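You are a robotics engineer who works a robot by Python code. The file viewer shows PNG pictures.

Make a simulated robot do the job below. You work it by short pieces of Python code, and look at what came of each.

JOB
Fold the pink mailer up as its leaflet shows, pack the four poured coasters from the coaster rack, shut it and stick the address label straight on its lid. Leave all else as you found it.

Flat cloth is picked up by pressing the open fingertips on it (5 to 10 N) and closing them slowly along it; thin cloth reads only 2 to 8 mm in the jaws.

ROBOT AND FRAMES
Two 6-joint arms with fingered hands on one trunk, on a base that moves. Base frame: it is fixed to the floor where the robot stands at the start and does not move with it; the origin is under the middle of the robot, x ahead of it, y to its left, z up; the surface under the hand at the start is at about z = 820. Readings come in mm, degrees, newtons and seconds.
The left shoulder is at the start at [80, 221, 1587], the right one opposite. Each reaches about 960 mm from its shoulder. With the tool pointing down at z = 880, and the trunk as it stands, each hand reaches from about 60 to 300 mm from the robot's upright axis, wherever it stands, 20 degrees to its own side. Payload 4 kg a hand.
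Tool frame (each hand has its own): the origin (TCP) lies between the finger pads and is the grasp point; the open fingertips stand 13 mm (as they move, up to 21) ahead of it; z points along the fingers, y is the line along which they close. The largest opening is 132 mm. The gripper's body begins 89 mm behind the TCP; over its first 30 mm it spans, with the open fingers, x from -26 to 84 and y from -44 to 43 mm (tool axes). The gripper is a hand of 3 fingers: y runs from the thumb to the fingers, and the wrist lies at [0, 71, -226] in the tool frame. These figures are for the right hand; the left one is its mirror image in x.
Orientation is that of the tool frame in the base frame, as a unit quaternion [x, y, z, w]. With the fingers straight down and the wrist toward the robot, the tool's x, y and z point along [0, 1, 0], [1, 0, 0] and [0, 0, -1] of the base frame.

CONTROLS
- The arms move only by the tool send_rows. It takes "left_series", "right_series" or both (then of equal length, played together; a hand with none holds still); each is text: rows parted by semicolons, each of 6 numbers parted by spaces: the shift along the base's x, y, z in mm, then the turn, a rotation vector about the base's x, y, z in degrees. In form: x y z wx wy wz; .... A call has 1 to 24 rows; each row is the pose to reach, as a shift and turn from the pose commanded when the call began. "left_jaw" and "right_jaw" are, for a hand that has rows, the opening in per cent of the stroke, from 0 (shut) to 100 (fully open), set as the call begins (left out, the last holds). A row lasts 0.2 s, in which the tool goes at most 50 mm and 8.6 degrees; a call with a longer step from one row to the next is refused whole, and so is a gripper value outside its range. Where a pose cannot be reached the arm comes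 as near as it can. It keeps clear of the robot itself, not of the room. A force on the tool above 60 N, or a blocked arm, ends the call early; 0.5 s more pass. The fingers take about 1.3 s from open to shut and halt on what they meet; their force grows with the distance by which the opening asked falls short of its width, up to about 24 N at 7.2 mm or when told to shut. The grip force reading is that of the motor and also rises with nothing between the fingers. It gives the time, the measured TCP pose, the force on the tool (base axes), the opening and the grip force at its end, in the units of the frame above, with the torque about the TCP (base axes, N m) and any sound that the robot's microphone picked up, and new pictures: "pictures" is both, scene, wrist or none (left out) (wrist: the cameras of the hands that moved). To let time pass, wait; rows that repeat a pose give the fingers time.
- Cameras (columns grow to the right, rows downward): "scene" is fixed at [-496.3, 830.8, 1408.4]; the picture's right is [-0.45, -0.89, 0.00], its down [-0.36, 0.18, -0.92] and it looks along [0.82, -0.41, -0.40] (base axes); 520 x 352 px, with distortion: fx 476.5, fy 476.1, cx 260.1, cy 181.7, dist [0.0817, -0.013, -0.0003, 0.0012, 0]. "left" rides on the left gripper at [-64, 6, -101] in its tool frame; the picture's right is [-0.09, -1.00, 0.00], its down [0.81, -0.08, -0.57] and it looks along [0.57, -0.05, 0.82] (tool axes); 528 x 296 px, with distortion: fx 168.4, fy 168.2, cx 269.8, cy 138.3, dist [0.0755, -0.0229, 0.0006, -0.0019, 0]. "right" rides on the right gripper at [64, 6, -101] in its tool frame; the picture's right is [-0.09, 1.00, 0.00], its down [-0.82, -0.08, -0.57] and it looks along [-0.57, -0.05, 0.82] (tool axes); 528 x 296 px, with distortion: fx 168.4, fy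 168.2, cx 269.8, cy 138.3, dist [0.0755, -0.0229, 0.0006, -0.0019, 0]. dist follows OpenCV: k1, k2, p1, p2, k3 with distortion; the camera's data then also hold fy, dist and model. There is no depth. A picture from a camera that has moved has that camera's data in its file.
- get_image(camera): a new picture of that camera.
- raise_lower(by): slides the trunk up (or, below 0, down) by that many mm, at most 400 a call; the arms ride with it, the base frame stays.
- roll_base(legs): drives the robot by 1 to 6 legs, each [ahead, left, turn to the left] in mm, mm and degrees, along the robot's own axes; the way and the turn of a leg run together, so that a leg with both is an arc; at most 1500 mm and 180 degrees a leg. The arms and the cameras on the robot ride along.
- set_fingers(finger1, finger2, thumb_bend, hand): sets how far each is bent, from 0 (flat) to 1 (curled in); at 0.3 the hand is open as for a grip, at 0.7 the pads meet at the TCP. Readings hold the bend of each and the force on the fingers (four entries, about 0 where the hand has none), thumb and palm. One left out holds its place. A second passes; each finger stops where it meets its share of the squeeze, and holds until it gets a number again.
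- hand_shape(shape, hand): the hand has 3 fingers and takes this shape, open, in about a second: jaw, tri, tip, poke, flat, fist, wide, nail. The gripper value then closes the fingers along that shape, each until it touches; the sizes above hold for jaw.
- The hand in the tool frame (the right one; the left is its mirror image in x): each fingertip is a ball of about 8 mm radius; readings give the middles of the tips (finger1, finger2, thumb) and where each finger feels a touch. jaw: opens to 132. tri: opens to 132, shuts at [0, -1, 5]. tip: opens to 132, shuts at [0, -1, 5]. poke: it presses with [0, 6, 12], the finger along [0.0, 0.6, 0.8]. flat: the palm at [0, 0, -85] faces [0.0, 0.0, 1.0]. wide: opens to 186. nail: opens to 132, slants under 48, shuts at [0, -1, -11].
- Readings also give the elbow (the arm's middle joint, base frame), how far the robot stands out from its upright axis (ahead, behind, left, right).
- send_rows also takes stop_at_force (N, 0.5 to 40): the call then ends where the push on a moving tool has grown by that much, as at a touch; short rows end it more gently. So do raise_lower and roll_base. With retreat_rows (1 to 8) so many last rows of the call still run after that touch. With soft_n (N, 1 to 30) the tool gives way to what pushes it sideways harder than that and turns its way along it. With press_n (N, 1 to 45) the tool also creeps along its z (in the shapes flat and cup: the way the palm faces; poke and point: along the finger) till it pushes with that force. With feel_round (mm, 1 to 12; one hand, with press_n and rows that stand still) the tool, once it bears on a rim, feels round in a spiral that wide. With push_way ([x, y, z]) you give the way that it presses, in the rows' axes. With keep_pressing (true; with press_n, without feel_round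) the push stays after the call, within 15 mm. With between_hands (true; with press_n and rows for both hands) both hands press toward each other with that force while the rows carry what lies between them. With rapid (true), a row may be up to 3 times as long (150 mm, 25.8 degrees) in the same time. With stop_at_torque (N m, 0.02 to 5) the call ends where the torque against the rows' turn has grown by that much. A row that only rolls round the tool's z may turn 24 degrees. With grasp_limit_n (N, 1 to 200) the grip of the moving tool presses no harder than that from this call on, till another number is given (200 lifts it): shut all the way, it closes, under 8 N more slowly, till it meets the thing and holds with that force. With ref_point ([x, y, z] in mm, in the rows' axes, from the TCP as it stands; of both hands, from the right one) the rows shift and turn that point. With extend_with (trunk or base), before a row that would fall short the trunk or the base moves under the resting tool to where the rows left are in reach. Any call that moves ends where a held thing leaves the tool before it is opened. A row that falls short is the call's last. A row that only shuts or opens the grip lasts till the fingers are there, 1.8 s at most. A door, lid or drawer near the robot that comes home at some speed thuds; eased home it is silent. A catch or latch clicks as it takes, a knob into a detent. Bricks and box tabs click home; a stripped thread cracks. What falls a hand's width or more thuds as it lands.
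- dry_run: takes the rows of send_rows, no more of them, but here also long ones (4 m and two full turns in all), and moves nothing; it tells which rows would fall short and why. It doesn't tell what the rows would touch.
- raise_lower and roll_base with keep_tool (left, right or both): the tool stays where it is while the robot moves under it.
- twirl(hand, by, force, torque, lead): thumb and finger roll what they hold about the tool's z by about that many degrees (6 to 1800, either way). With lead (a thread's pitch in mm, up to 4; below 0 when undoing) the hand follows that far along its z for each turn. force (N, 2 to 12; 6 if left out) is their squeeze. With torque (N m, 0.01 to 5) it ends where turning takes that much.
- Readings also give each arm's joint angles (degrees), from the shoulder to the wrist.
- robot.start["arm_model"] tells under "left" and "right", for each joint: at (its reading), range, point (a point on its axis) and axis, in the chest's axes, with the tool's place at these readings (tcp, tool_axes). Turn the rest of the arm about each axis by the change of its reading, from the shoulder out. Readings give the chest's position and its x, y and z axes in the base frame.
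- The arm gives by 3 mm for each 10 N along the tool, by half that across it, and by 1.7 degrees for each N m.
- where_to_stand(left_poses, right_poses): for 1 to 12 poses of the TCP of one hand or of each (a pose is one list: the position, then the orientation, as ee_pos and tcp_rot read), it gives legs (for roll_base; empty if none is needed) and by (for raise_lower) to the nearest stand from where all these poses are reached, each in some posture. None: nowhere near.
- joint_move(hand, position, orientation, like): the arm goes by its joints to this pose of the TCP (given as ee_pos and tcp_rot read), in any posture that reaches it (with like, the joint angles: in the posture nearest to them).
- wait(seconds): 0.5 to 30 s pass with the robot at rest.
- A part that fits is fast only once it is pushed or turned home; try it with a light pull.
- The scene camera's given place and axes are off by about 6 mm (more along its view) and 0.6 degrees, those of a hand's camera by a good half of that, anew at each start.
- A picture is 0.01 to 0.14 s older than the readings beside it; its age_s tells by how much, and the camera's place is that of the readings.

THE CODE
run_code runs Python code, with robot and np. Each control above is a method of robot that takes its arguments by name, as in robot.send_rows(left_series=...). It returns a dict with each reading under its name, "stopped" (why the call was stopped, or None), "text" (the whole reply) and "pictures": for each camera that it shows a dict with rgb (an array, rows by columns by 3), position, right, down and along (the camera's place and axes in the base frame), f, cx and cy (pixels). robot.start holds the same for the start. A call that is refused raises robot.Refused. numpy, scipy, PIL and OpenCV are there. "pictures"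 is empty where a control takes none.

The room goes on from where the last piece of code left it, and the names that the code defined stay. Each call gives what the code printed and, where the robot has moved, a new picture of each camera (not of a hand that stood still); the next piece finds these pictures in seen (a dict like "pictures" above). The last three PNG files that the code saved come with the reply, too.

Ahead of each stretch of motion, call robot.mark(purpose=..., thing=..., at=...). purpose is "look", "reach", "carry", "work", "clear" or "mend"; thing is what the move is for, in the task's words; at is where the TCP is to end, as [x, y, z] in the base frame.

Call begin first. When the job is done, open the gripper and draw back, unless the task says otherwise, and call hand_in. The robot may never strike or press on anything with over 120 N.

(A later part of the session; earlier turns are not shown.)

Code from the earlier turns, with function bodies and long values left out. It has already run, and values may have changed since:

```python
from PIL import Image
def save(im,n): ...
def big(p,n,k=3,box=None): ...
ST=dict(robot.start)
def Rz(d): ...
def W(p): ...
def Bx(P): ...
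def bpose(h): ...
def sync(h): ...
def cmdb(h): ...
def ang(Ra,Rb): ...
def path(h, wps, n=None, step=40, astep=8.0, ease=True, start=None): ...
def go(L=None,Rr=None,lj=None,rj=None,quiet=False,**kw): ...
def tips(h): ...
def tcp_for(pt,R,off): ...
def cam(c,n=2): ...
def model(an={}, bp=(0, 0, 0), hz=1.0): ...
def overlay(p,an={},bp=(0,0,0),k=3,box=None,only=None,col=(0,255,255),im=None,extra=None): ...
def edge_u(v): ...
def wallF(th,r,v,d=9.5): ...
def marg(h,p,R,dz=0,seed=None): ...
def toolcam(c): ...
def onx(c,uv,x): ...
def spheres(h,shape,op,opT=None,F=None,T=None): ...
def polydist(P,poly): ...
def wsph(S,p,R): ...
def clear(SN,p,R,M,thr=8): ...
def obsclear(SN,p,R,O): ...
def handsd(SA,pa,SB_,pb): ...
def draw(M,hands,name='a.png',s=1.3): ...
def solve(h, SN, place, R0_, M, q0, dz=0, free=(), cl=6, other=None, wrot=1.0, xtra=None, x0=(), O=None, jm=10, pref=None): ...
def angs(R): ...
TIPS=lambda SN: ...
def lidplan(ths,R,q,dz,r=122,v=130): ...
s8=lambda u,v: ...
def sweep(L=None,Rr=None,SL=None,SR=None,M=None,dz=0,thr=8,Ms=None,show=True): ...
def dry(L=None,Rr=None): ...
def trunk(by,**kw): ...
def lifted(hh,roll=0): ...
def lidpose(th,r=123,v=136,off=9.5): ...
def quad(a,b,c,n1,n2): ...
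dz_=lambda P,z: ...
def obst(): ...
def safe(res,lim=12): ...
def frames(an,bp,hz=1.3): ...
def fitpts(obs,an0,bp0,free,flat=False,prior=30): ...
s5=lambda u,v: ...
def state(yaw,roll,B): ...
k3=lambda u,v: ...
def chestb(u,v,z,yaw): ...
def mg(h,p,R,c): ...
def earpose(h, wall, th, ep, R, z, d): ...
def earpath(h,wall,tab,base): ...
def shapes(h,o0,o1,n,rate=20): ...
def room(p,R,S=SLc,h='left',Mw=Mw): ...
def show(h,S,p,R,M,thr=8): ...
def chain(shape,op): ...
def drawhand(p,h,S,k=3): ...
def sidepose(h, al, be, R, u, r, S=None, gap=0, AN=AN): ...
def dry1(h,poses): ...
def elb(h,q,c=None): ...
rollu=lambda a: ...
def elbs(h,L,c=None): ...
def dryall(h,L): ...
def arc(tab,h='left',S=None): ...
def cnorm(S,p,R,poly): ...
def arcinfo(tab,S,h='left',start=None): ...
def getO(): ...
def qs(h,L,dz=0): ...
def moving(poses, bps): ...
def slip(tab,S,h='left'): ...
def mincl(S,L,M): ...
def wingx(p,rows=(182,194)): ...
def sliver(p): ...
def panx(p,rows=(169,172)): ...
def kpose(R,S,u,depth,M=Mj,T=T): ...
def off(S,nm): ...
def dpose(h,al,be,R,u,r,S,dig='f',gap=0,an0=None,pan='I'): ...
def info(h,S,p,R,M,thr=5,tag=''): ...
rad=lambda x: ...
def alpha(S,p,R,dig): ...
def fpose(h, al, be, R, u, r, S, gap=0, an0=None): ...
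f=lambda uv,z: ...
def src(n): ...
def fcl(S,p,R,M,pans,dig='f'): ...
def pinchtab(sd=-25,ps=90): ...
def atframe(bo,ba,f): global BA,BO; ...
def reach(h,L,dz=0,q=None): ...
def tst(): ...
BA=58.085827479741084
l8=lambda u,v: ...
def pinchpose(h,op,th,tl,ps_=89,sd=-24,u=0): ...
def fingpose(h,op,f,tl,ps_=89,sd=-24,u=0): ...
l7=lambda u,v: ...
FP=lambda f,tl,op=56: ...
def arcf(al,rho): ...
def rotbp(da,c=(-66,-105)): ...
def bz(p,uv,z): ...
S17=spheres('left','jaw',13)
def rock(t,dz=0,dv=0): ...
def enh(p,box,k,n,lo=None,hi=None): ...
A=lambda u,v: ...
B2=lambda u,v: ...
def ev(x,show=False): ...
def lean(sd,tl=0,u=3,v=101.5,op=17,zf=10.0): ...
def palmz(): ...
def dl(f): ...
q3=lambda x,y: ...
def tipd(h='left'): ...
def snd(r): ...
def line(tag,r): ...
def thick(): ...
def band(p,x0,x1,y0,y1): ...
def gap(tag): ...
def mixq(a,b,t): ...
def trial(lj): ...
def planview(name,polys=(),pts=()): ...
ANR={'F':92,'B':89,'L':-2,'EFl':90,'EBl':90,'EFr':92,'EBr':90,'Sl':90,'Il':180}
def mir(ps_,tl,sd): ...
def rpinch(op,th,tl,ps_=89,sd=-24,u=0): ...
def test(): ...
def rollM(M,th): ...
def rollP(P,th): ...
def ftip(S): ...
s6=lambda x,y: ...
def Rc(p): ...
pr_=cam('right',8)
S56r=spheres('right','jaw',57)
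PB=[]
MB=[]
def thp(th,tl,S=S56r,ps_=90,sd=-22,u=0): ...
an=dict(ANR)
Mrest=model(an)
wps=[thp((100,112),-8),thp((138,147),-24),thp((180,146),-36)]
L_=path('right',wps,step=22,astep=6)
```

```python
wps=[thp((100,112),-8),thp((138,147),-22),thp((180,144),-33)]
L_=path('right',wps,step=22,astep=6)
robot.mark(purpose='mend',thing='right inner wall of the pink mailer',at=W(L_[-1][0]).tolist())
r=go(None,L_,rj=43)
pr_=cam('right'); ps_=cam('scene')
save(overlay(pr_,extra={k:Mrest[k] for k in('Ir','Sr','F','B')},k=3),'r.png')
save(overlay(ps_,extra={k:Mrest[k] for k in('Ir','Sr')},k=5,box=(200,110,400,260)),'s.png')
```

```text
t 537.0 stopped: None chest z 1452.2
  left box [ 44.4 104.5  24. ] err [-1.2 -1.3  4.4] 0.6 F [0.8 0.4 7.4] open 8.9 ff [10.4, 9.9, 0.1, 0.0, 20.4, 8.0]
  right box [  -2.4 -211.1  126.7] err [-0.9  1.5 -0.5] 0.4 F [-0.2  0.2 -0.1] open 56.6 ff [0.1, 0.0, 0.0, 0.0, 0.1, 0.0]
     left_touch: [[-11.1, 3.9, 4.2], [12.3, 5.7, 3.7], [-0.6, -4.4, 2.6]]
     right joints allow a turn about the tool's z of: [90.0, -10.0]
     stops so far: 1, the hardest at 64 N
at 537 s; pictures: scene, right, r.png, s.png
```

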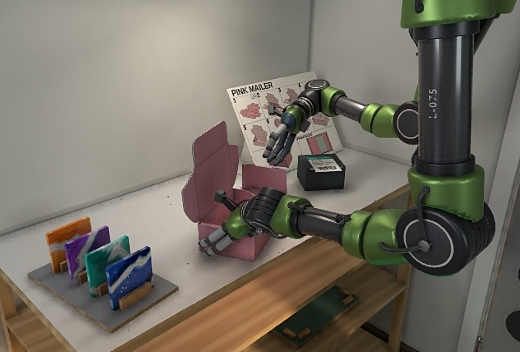

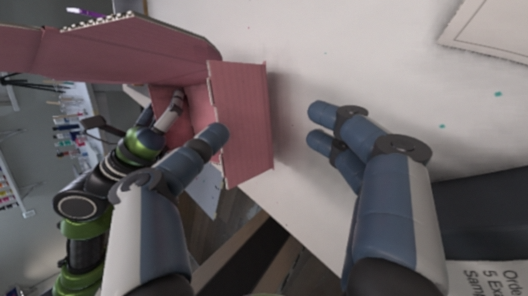

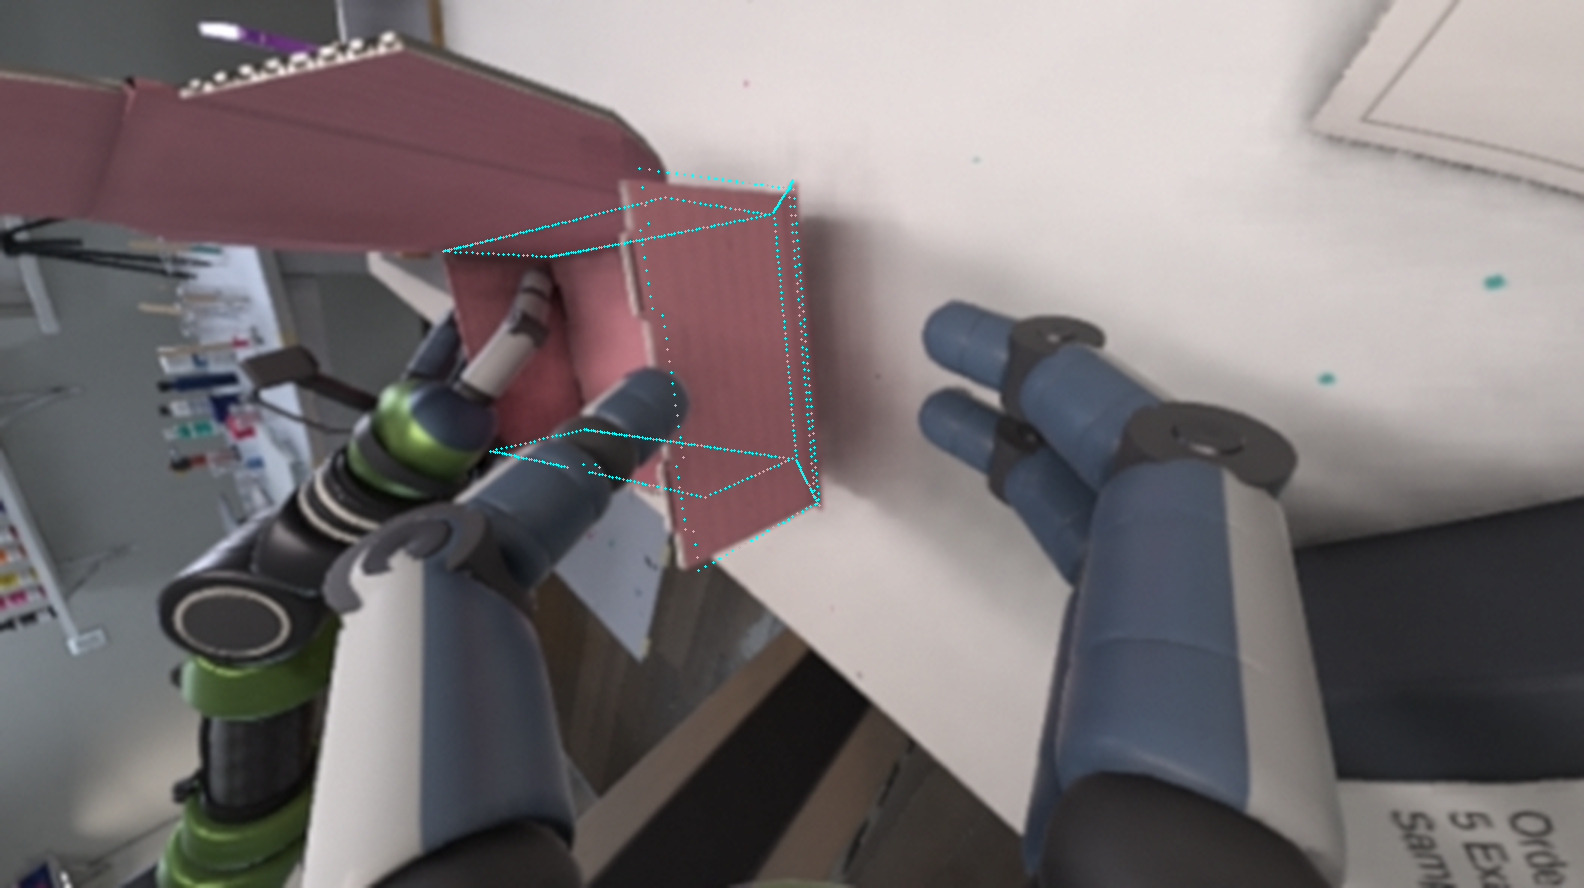

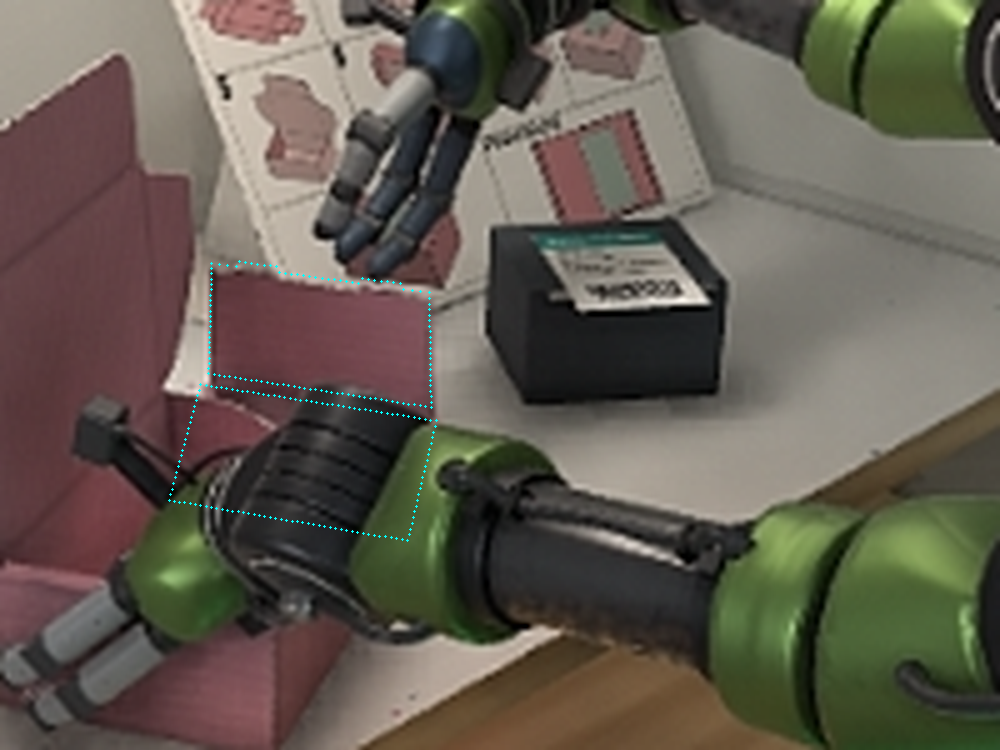

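```python
wps=[];MB=[]
for al,be,tl,r_,gp in [(45,50,-34,45,3),(60,55,-34,45,0),(75,63,-31,45,0),(87,76,-26,46,0),(90,90,-19,48,0)]:
    p,R,M=dpose('right',al,be,mir(90,tl,-22),0,r_,S56r,dig='t',gap=gp,an0=ANR); wps.append((p,R)); MB.append(M)
L_=path('right',wps,step=14,astep=4)
print(len(L_),dryall('right',L_))
robot.mark(purpose='work',thing='right side wall of the pink mailer',at=W(L_[-1][0]).tolist())
r=go(None,L_)
print(np.round(tips('right'),1))
pr_=cam('right'); pl_=cam('left')
M=MB[-1]
save(overlay(pr_,extra={k:M[k] for k in('Ir','Sr','F','B')},k=3),'r.png')
save(overlay(pl_,extra={k:M[k] for k in('Ir','Sr','base')},k=5,box=(328,100,528,296)),'l.png')
```

```text
13 every row is in reach
t 540.0 stopped: None chest z 1452.1
  left box [ 44.4 104.6  24. ] err [-1.2 -1.2  4.4] 0.6 F [-1.2  1.2  7.8] open 8.9 ff [10.6, 9.8, 0.0, 0.0, 20.7, 8.2]
  right box [ -2.8 -90.6  76.9] err [-1.3  0.5  2.2] 0.2 F [ 0.2 -0.7  0.2] open 56.9 ff [0.0, 0.0, 0.1, 0.0, 0.9, 0.1]
     left_touch: [[-10.8, 4.8, 3.3], [12.0, 4.9, 4.0], [0.5, -4.5, 2.4]]
     right_touch: [-, -, [-5.2, -40.6, 13.9]]
     right joints allow a turn about the tool's z of: [80.0, -60.0]
     stops so far: 1, the hardest at 64 N
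[[  10.4 -123.3   64.9]
 [ -12.6 -121.7   56.2]
 [  -1.3  -54.5   85.5]]
at 540 s; pictures: scene, right, r.png, l.png
```

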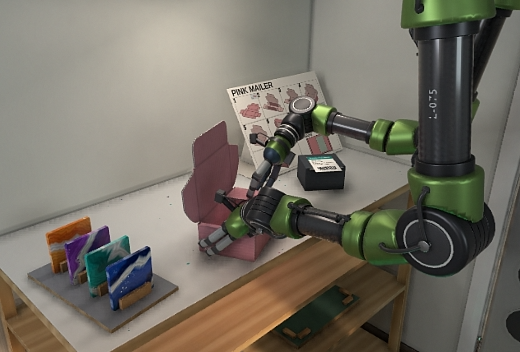

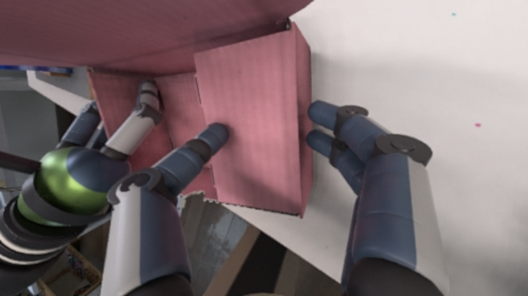

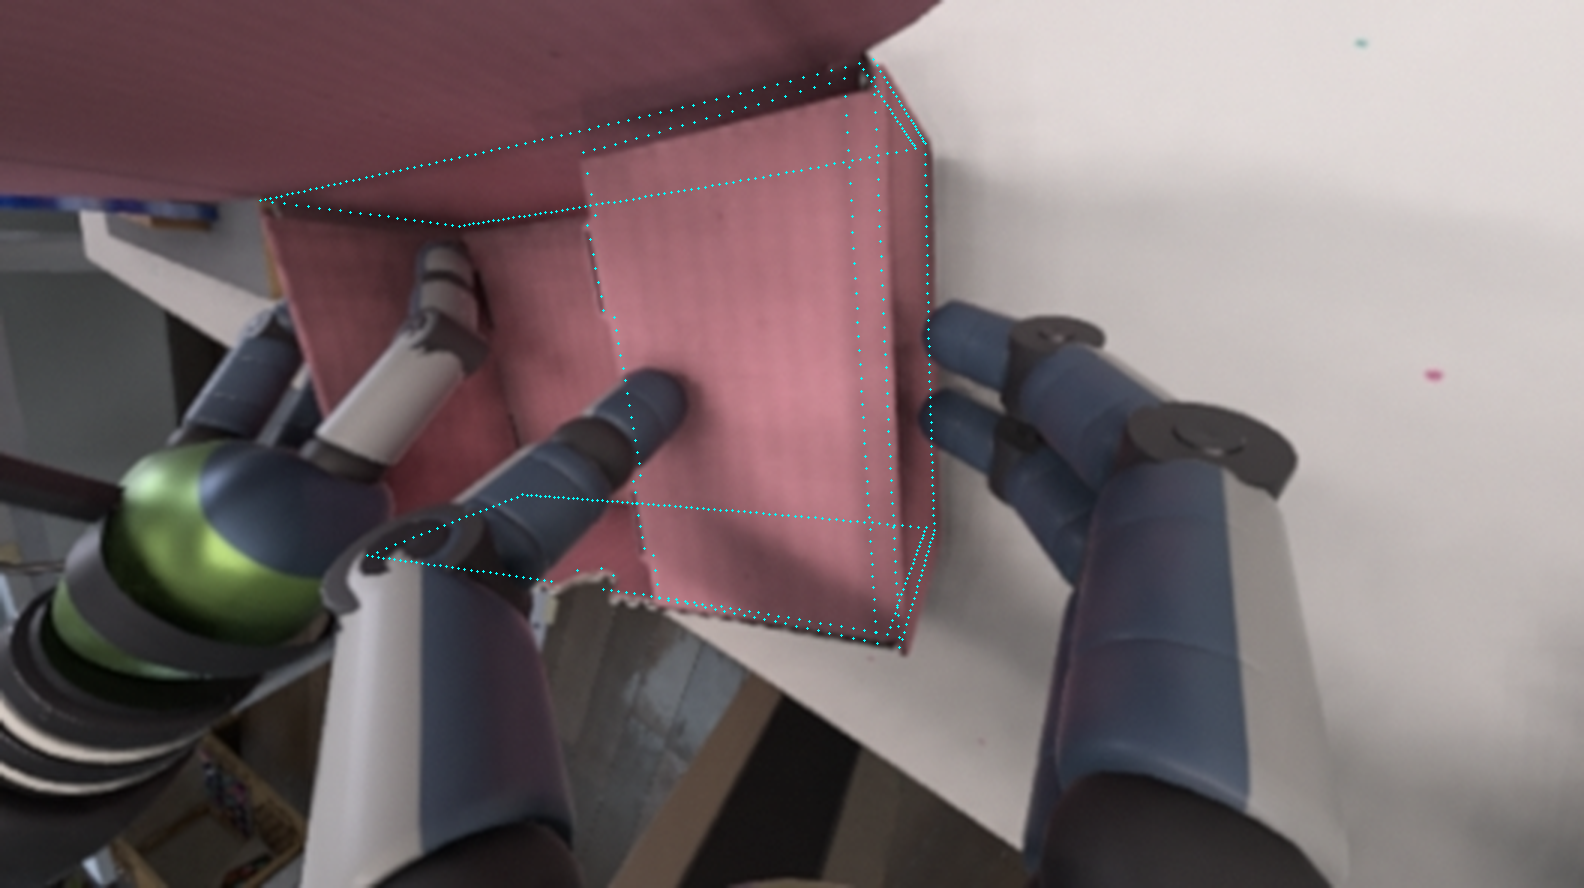

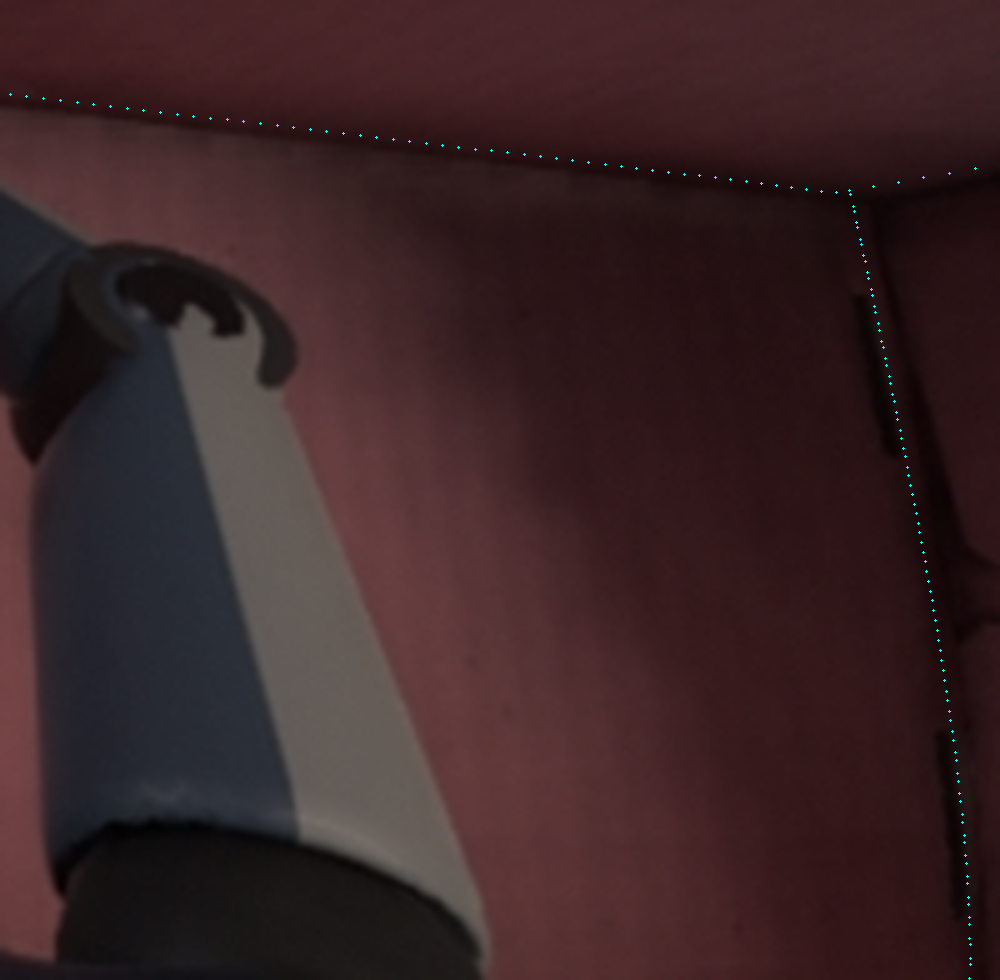

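```python
def rl(tag,r): 
    t=tips('right'); print(tag,'op',ST['right_opening'],'d',round(t[2,1]-(t[0,1]+t[1,1])/2,1),'th',np.round(t[2],1),'f',np.round(t[:2,1],1),ST['right_finger forces'],np.round(Rz(BA).T@ST['right_force'],1),'L',np.round(Rz(BA).T@ST['left_force'],1),r['stopped'],snd(r))
robot.mark(purpose='work',thing='right inner wall of the pink mailer',at=W(rpinch(37,(64.5,30),7,sd=-20)[0]).tolist())
for op,th,tl in [(55,(47.5,67),-13),(51,(49.5,52),-4),(45,(55.5,40),3),(37,(64.5,30),7)]:
    p,R,S=rpinch(op,th,tl,sd=-20)
    r=go(None,path('right',[(p,R)],n=3),rj=round(op/1.32,1),quiet=True); rl(op,r)
    if r['stopped'] or ST['right_finger forces'][4]>4: break
pr_=cam('right'); pl_=cam('left')
big(pr_,'r.png',3); enh(pl_,(428,110,528,296),6,'l.png')
```

```text
55 op 55.2 d 69.8 th [  1.2 -46.3  67.4] f [-116.3 -116. ] [0.8, 1.3, 0.1, 0.0, 1.1, 0.0] [-0.3 -2.3  2.8] L [-0.3  1.3  7.8] None []
51 op 48.2 d 63.1 th [  1.1 -53.3  56.7] f [-115.8 -116.9] [3.0, 1.4, 0.0, 0.0, 1.4, 0.1] [-1.  -4.4  4.3] L [-0.4  0.8  6.9] None []
45 op 44.1 d 58.5 th [  2.2 -57.6  43.6] f [-116.4 -115.8] [2.6, 1.7, 0.1, 0.0, 1.7, 0.0] [-0.5 -4.1  5.4] L [-0.   0.8  7.6] None []
37 op 35.2 d 49.0 th [  1.6 -68.3  34.3] f [-117.4 -117.2] [2.9, 1.2, 0.0, 0.1, 1.4, 0.1] [-0.6 -4.7  4.6] L [1.  2.2 6.9] None []
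at 545 s; pictures: scene, right, r.png, l.png
```

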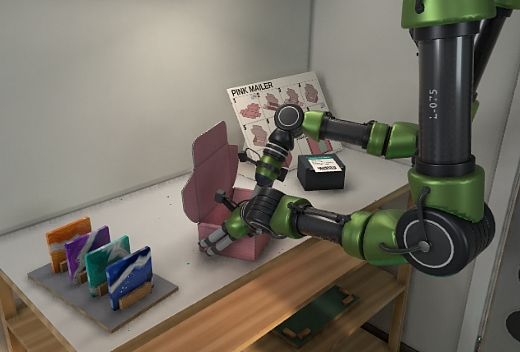

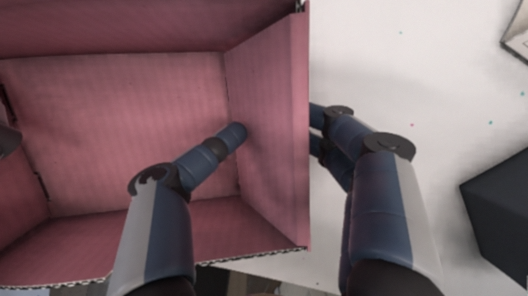

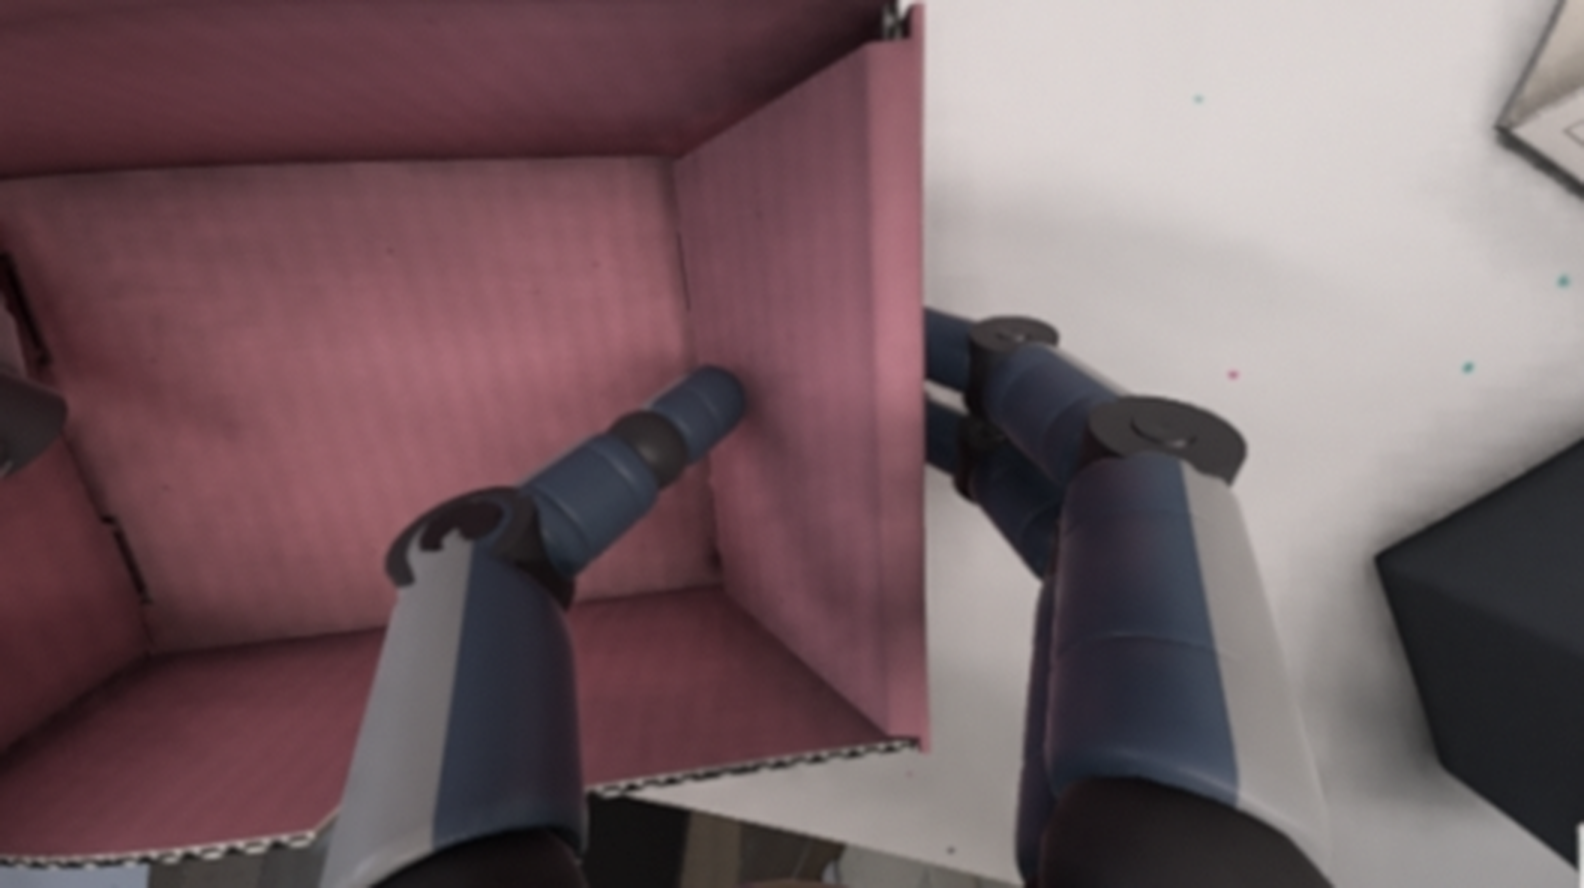

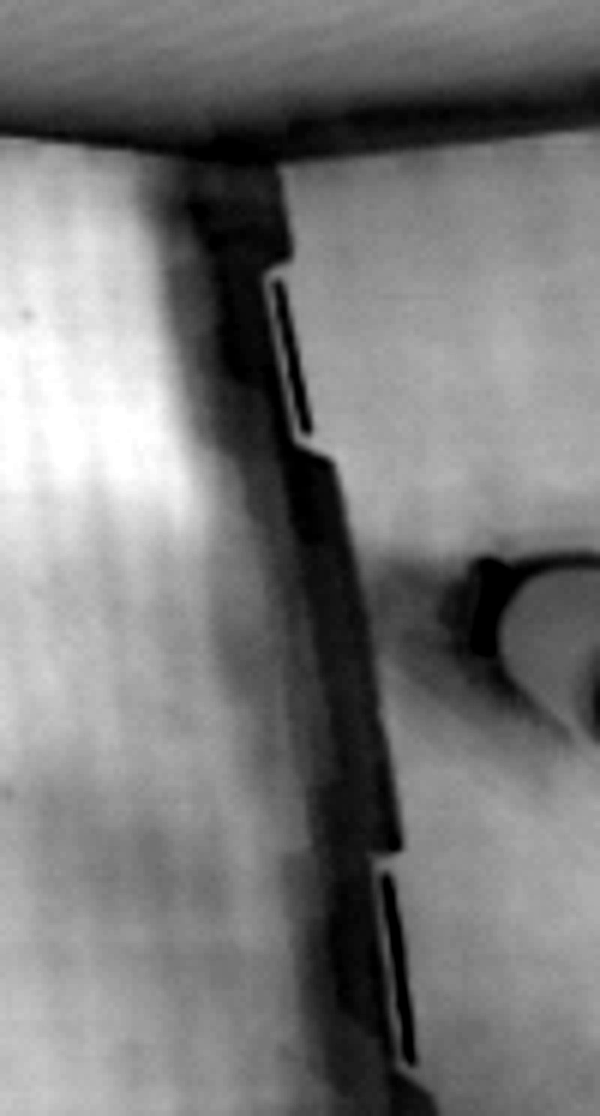

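```python
pr_=cam('right',10)
a=Image.fromarray(pr_['rgb']).crop((0,70,70,230)).resize((70*8,160*8),Image.BICUBIC)
a=np.array(a).astype(float); a=np.clip((a/ a.max())**0.7*255,0,255).astype(np.uint8)
M=model(ANR); o=overlay(pr_,extra={k:M[k] for k in('Il','base')},k=8,box=(0,70,70,230))
save(np.hstack([a,o]),'r.png')
print(Bx(np.array(pr_['position'])))
```

```text
[ 28.90894611 -81.55158132 155.61876362]
at 545 s; pictures: r.png
```

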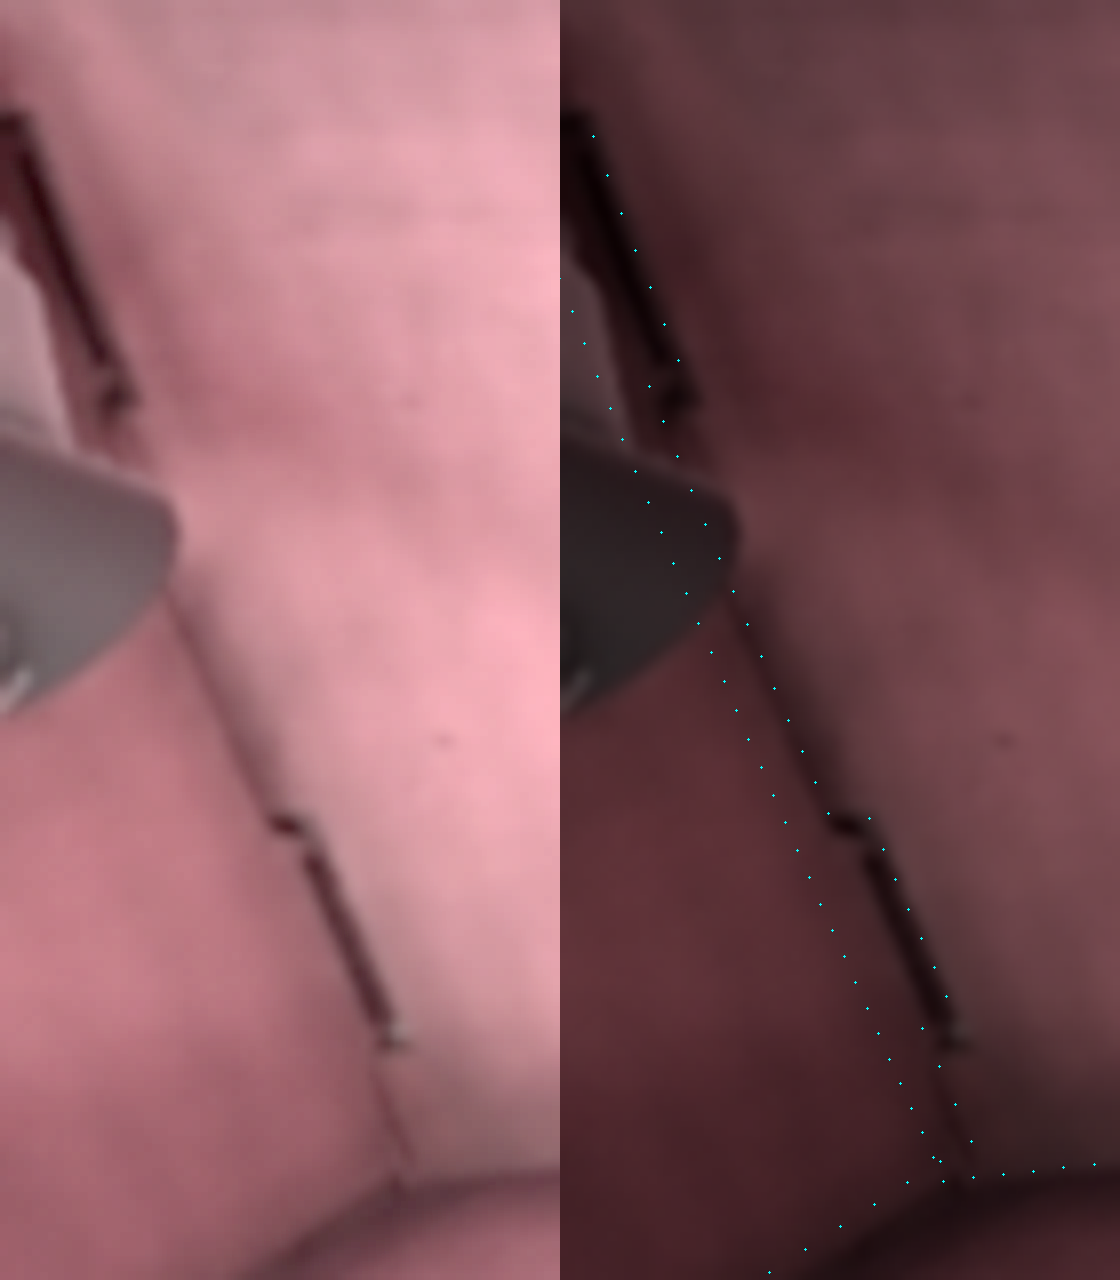

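```python
robot.mark(purpose='work',thing='right inner wall of the pink mailer',at=W(rpinch(17,(85.5,20),11,sd=-20)[0]).tolist())
PIC={}
for op,th,tl in [(28,(74.5,23),10),(23,(79.8,21),11),(19,(84,20),11)]:
    p,R,S=rpinch(op,th,tl,sd=-20)
    r=go(None,path('right',[(p,R)],n=2),rj=round(op/1.32,1),quiet=True); rl(op,r)
    PIC[op]=(cam('left',4),cam('right',4))
    if r['stopped'] or ST['right_finger forces'][4]>4: break
def strip(keys,n='l.png',box=(478,140,528,296),k=6):
    ims=[]
    for k_1 in keys:
        a=np.array(Image.fromarray(PIC[k_1][0]['rgb']).crop(box).resize(((box[2]-box[0])*k,(box[3]-box[1])*k),Image.BICUBIC)).astype(float).mean(2)
        ims.append(np.clip(a/np.percentile(a,99),0,1)**0.8*255)
    save(np.hstack(ims).astype(np.uint8),n)
strip(list(PIC)); big(PIC[list(PIC)[-1]][1],'r.png',3)
```

```text
28 op 27.3 d 35.4 th [  0.8 -80.1  33.6] f [-114.8 -116.1] [6.3, 4.8, 0.1, 0.0, 9.6, 0.0] [-0.3 -3.9 12.2] L [0.8 3.  6.2] None []
at 546 s; pictures: scene, right, l.png, r.png
```

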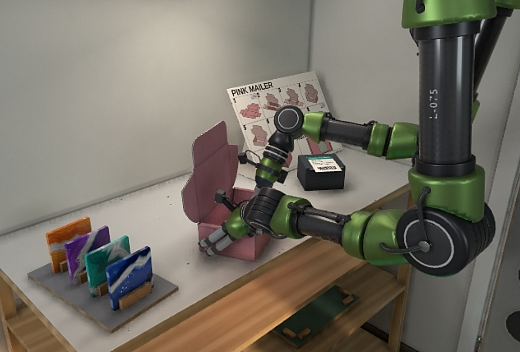

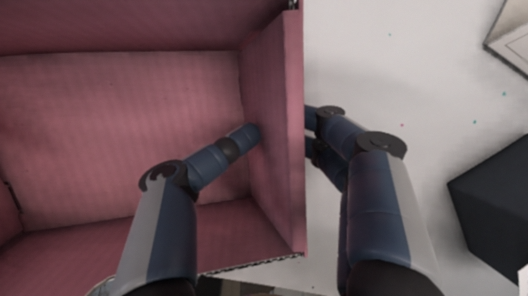

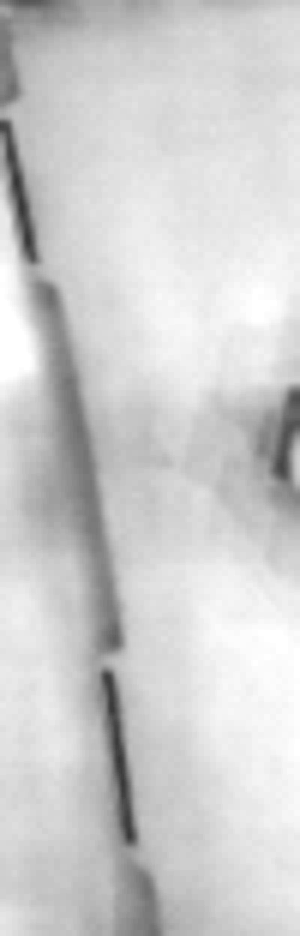

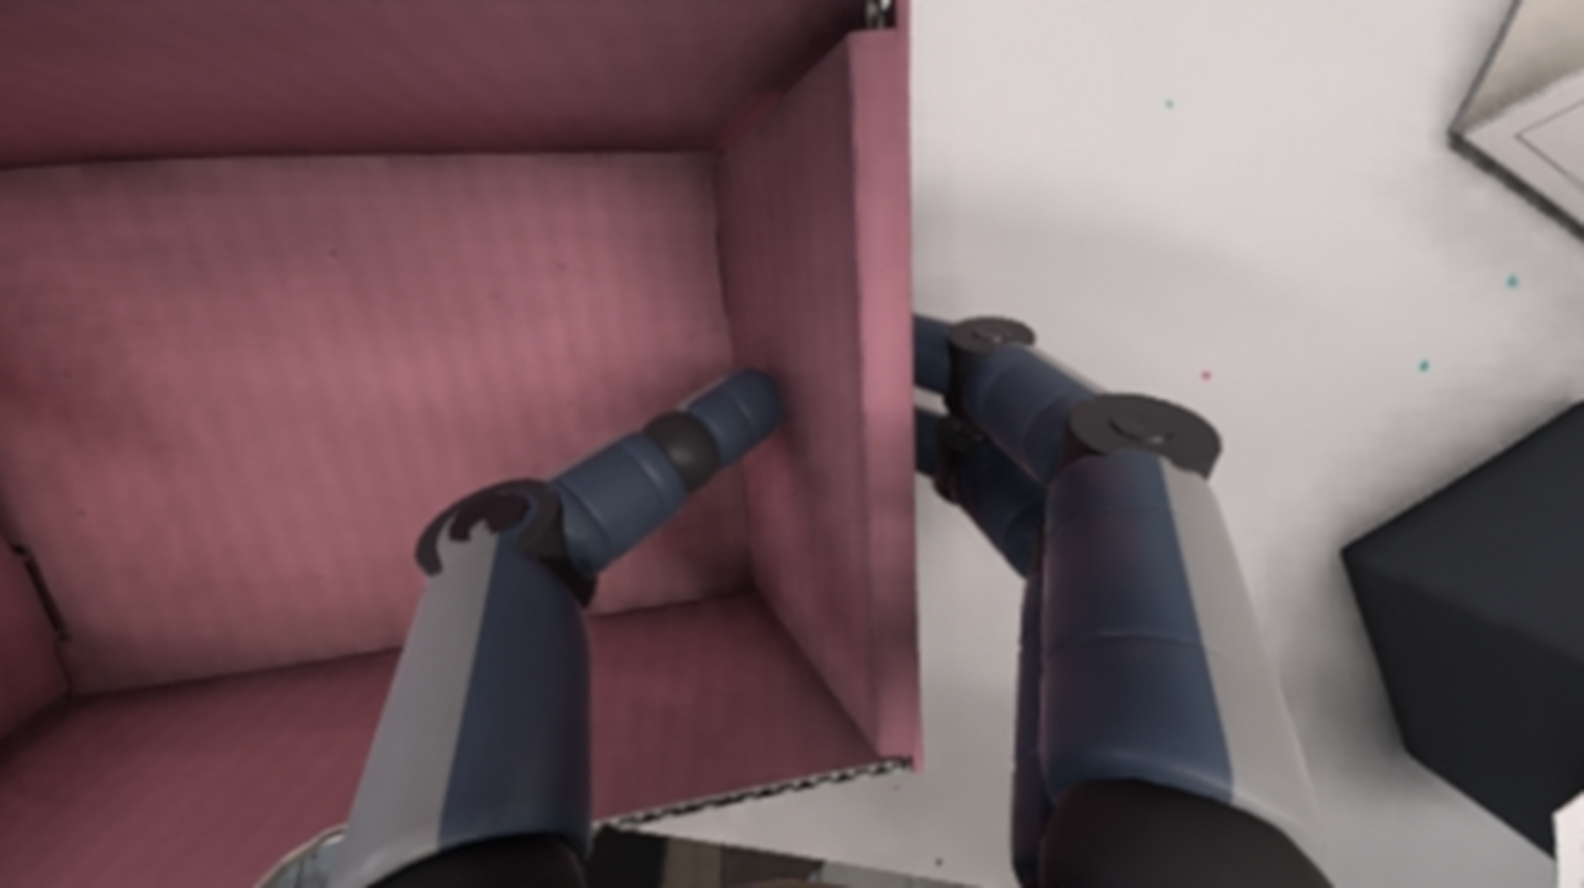

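```python
p,R=bpose('right'); pc,Rc_=cmdb('right'); print(np.round(p-pc,1),ang(R,Rc_),ST['right_bend'],ST['right_fingertips'],ST.get('right_touch'))
pn=pc+np.array([0,-1,5.0])
robot.mark(purpose='work',thing='right inner wall of the pink mailer',at=W(pn).tolist())
r=go(None,path('right',[(pn,Rc_)],n=2),quiet=True); rl('up',r)
p,R=bpose('right'); pc,Rc_=cmdb('right'); print(np.round(p-pc,1),ang(R,Rc_),ST['right_bend'],ST['right_fingertips'],ST.get('right_touch'))
PIC['a']=(cam('left',4),cam('right',4)); strip(list(PIC),box=(458,120,528,296),k=6)
```

```text
[1.8 2.  5.2] 0.5508309928520444 [0.62, 0.63, 0.64] [[11.9, 21.9, 4.1], [-12.5, 21.4, 3.5], [0.3, -13.6, -0.2]] [[12.2, 15.8, 3.9], [-10.7, 15.3, 3.5], [-1.3, -8.2, 2.6]]
up op 28.3 d 43.0 th [  0.7 -74.   27. ] f [-116.5 -117.5] [1.3, 0.1, 0.0, 0.0, 1.9, 0.1] [0.2 0.6 0.1] L [1.2 1.9 6.9] None []
[ 0.5  2.8 -1.6] 0.12127431732066501 [0.61, 0.61, 0.62] [[11.9, 23.2, 4.9], [-11.6, 22.4, 5.0], [0.3, -20.6, 3.7]] [[11.8, 16.1, 3.5], None, [-1.8, -15.4, 7.8]]
at 547 s; pictures: scene, l.png
```

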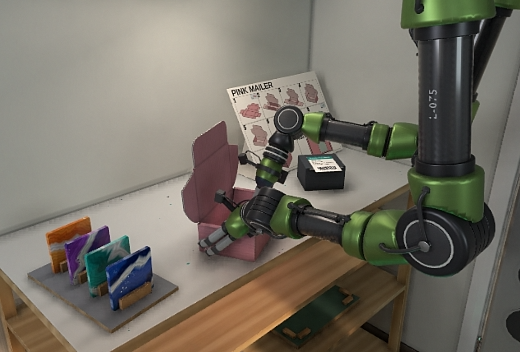

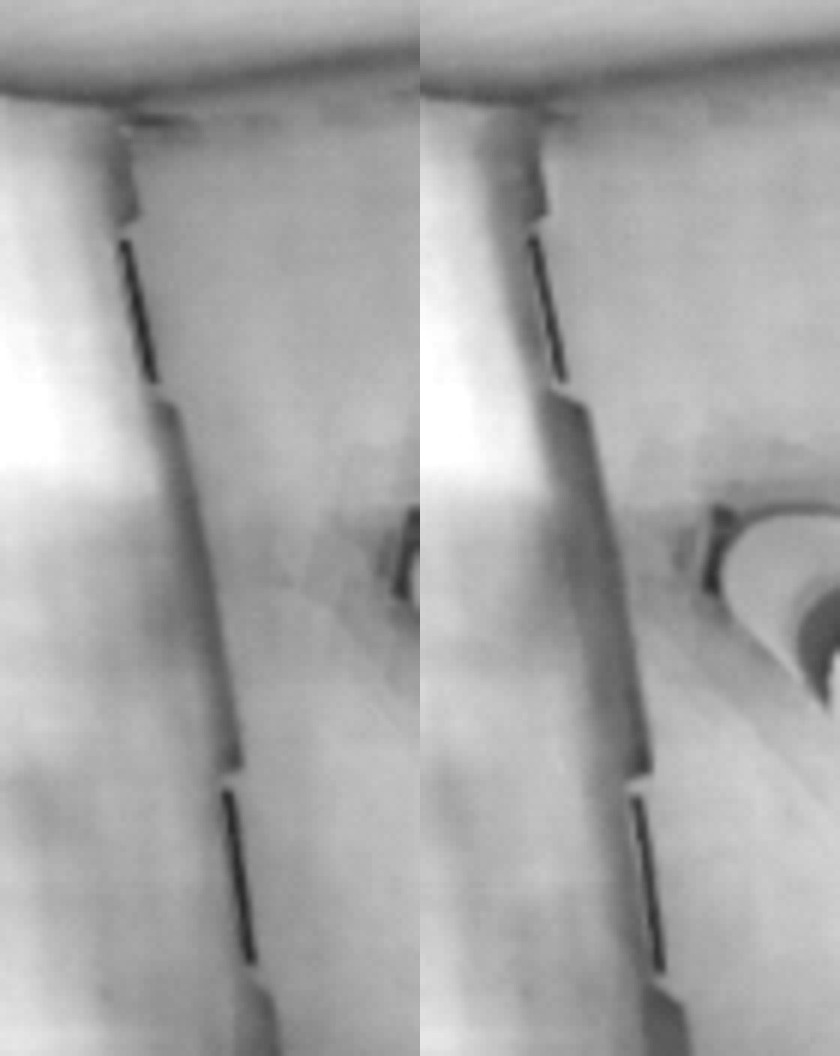

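```python
pc,Rc_=cmdb('right'); p0=pc.copy()
robot.mark(purpose='work',thing='right inner wall of the pink mailer',at=W(p0+[0,-10,-4]).tolist())
for i,op in enumerate([24.5,21,17.5,14]):
    pn=p0+np.array([0,-1.75*(i+1),-0.6*(i+1)])
    r=go(None,path('right',[(pn,Rc_)],n=2),rj=round(op/1.32,1),quiet=True); rl(op,r)
    PIC[op]=(cam('left',4),cam('right',4))
    if r['stopped'] or ST['right_finger forces'][4]>7 or snd(r): break
strip([k for k in PIC if k!=28],box=(468,120,528,296),k=5); big(PIC[list(PIC)[-1]][1],'r.png',3)
```

```text
24.5 op 24.5 d 39.7 th [  1.4 -78.6  28.1] f [-118.2 -118.4] [1.3, 0.5, 0.0, 0.1, 1.7, 0.1] [-0.6 -0.2  0.4] L [0.2 1.3 7.3] None []
21 op 23.6 d 36.5 th [ -0.3 -82.2  29.6] f [-118.2 -119.1] [3.5, 2.0, 0.1, 0.0, 5.7, 0.1] [-0.1 -0.4 -0.6] L [-0.3  1.1  7.1] None []
17.5 op 22.9 d 32.9 th [ -0.4 -83.6  29.3] f [-115.9 -117. ] [7.4, 5.3, 0.1, 0.1, 13.7, 0.1] [1.3 2.5 0.1] L [-0.4 -0.7  6.5] None []
at 551 s; pictures: scene, right, l.png, r.png
```

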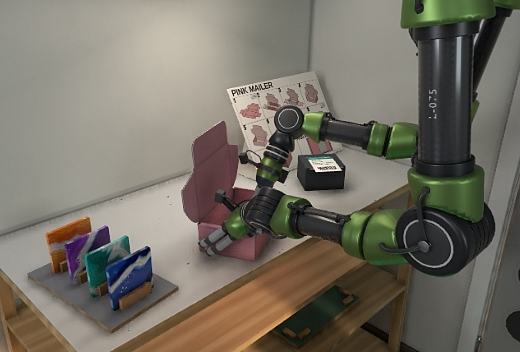

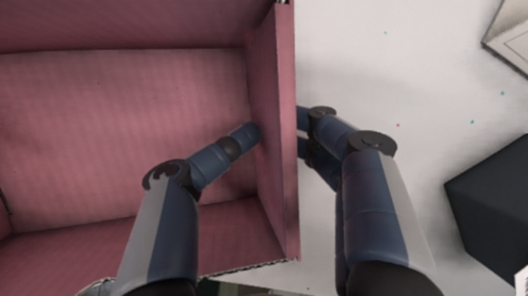

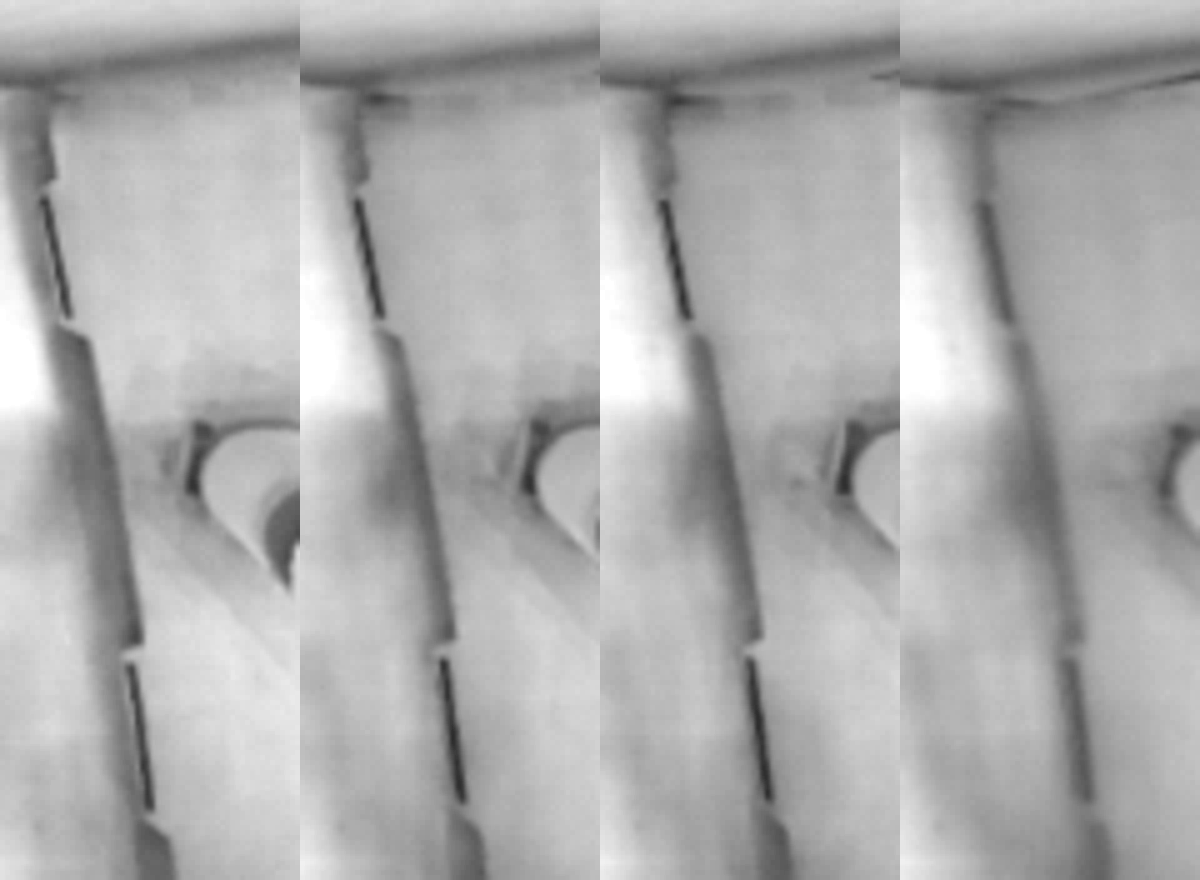

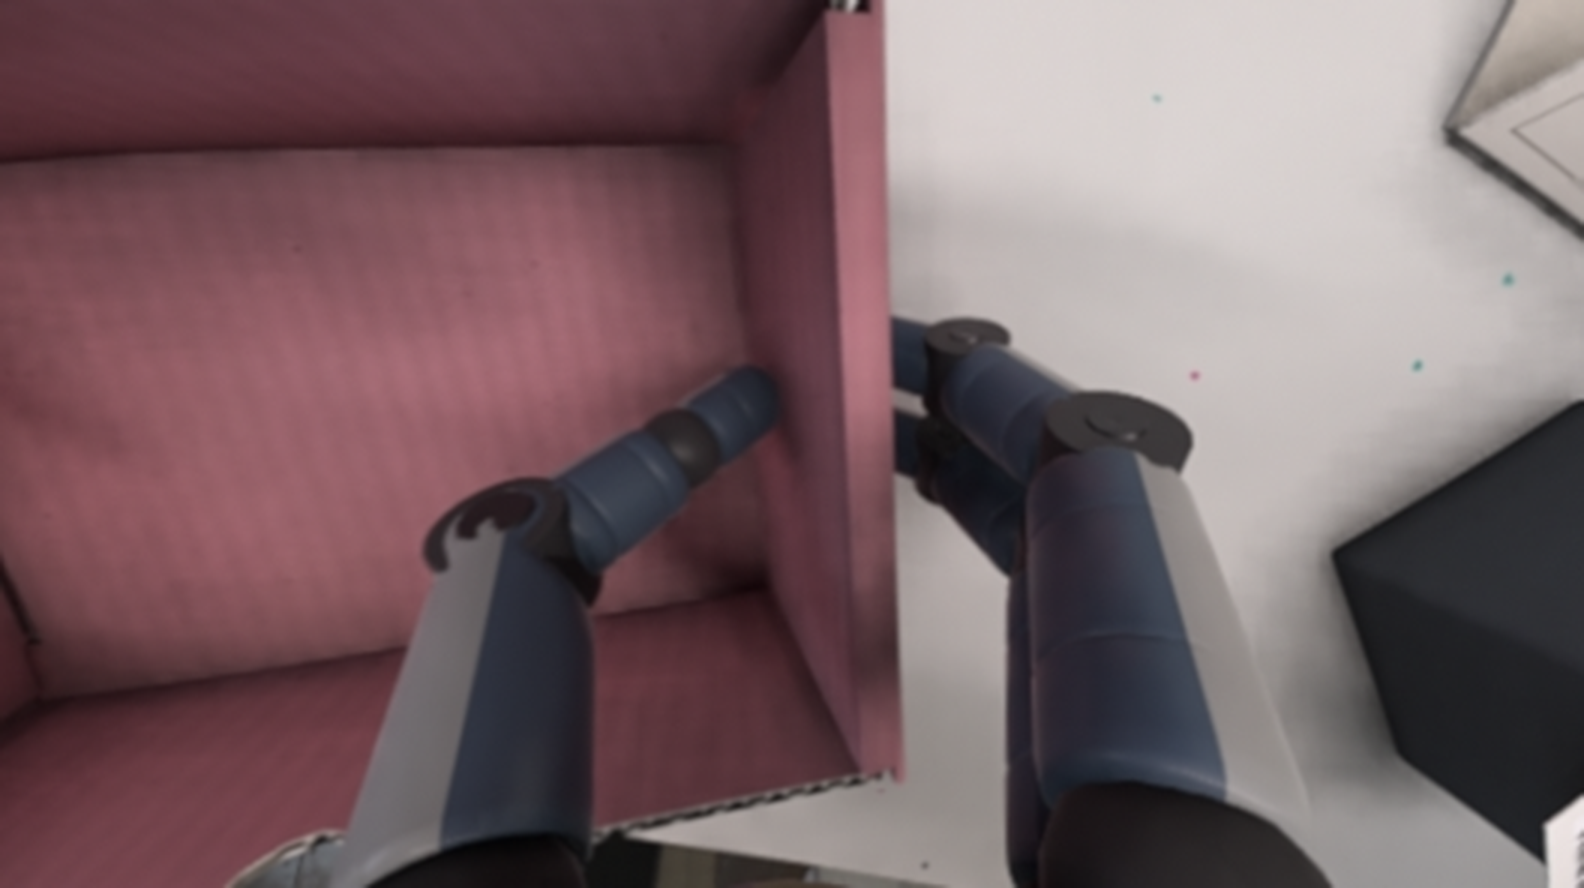

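```python
pc,Rc_=cmdb('right'); print(pc)
p1=pc+np.array([0,3.0,0]); p2=pc+np.array([0,4.0,-12])
robot.mark(purpose='work',thing='right inner wall of the pink mailer',at=W(p2).tolist())
r=go(None,path('right',[(p1,Rc_)],n=2),rj=round(28/1.32,1),quiet=True); rl('open',r)
if ST['right_finger forces'][4]<3:
    r=go(None,path('right',[(p2,Rc_)],n=4),quiet=True); rl('down',r)
PIC={'o':(cam('left',4),cam('right',4))}
print(np.round(tips('right'),1)); big(PIC['o'][1],'r.png',3); strip(['o'],box=(428,120,528,296),k=5)
```

```text
[  -1.00114362 -101.78374283   33.72192622]
open op 27.2 d 36.3 th [  0.  -82.5  30.5] f [-118.3 -119.3] [1.1, 1.0, 0.0, 0.0, 0.0, 0.0] [-0.2 -1.7  1.1] L [-0.1  1.1  7.6] None []
down op 27.2 d 35.5 th [  1.3 -81.6  18.7] f [-117.1 -117. ] [2.7, 2.2, 0.0, 0.0, 0.0, 0.1] [ 1.2 -4.7  3.1] L [0.6 1.8 7.5] None []
[[  13.4 -117.1   26.7]
 [  -9.4 -117.    18.9]
 [   1.3  -81.6   18.7]]
at 554 s; pictures: scene, right, r.png, l.png
```

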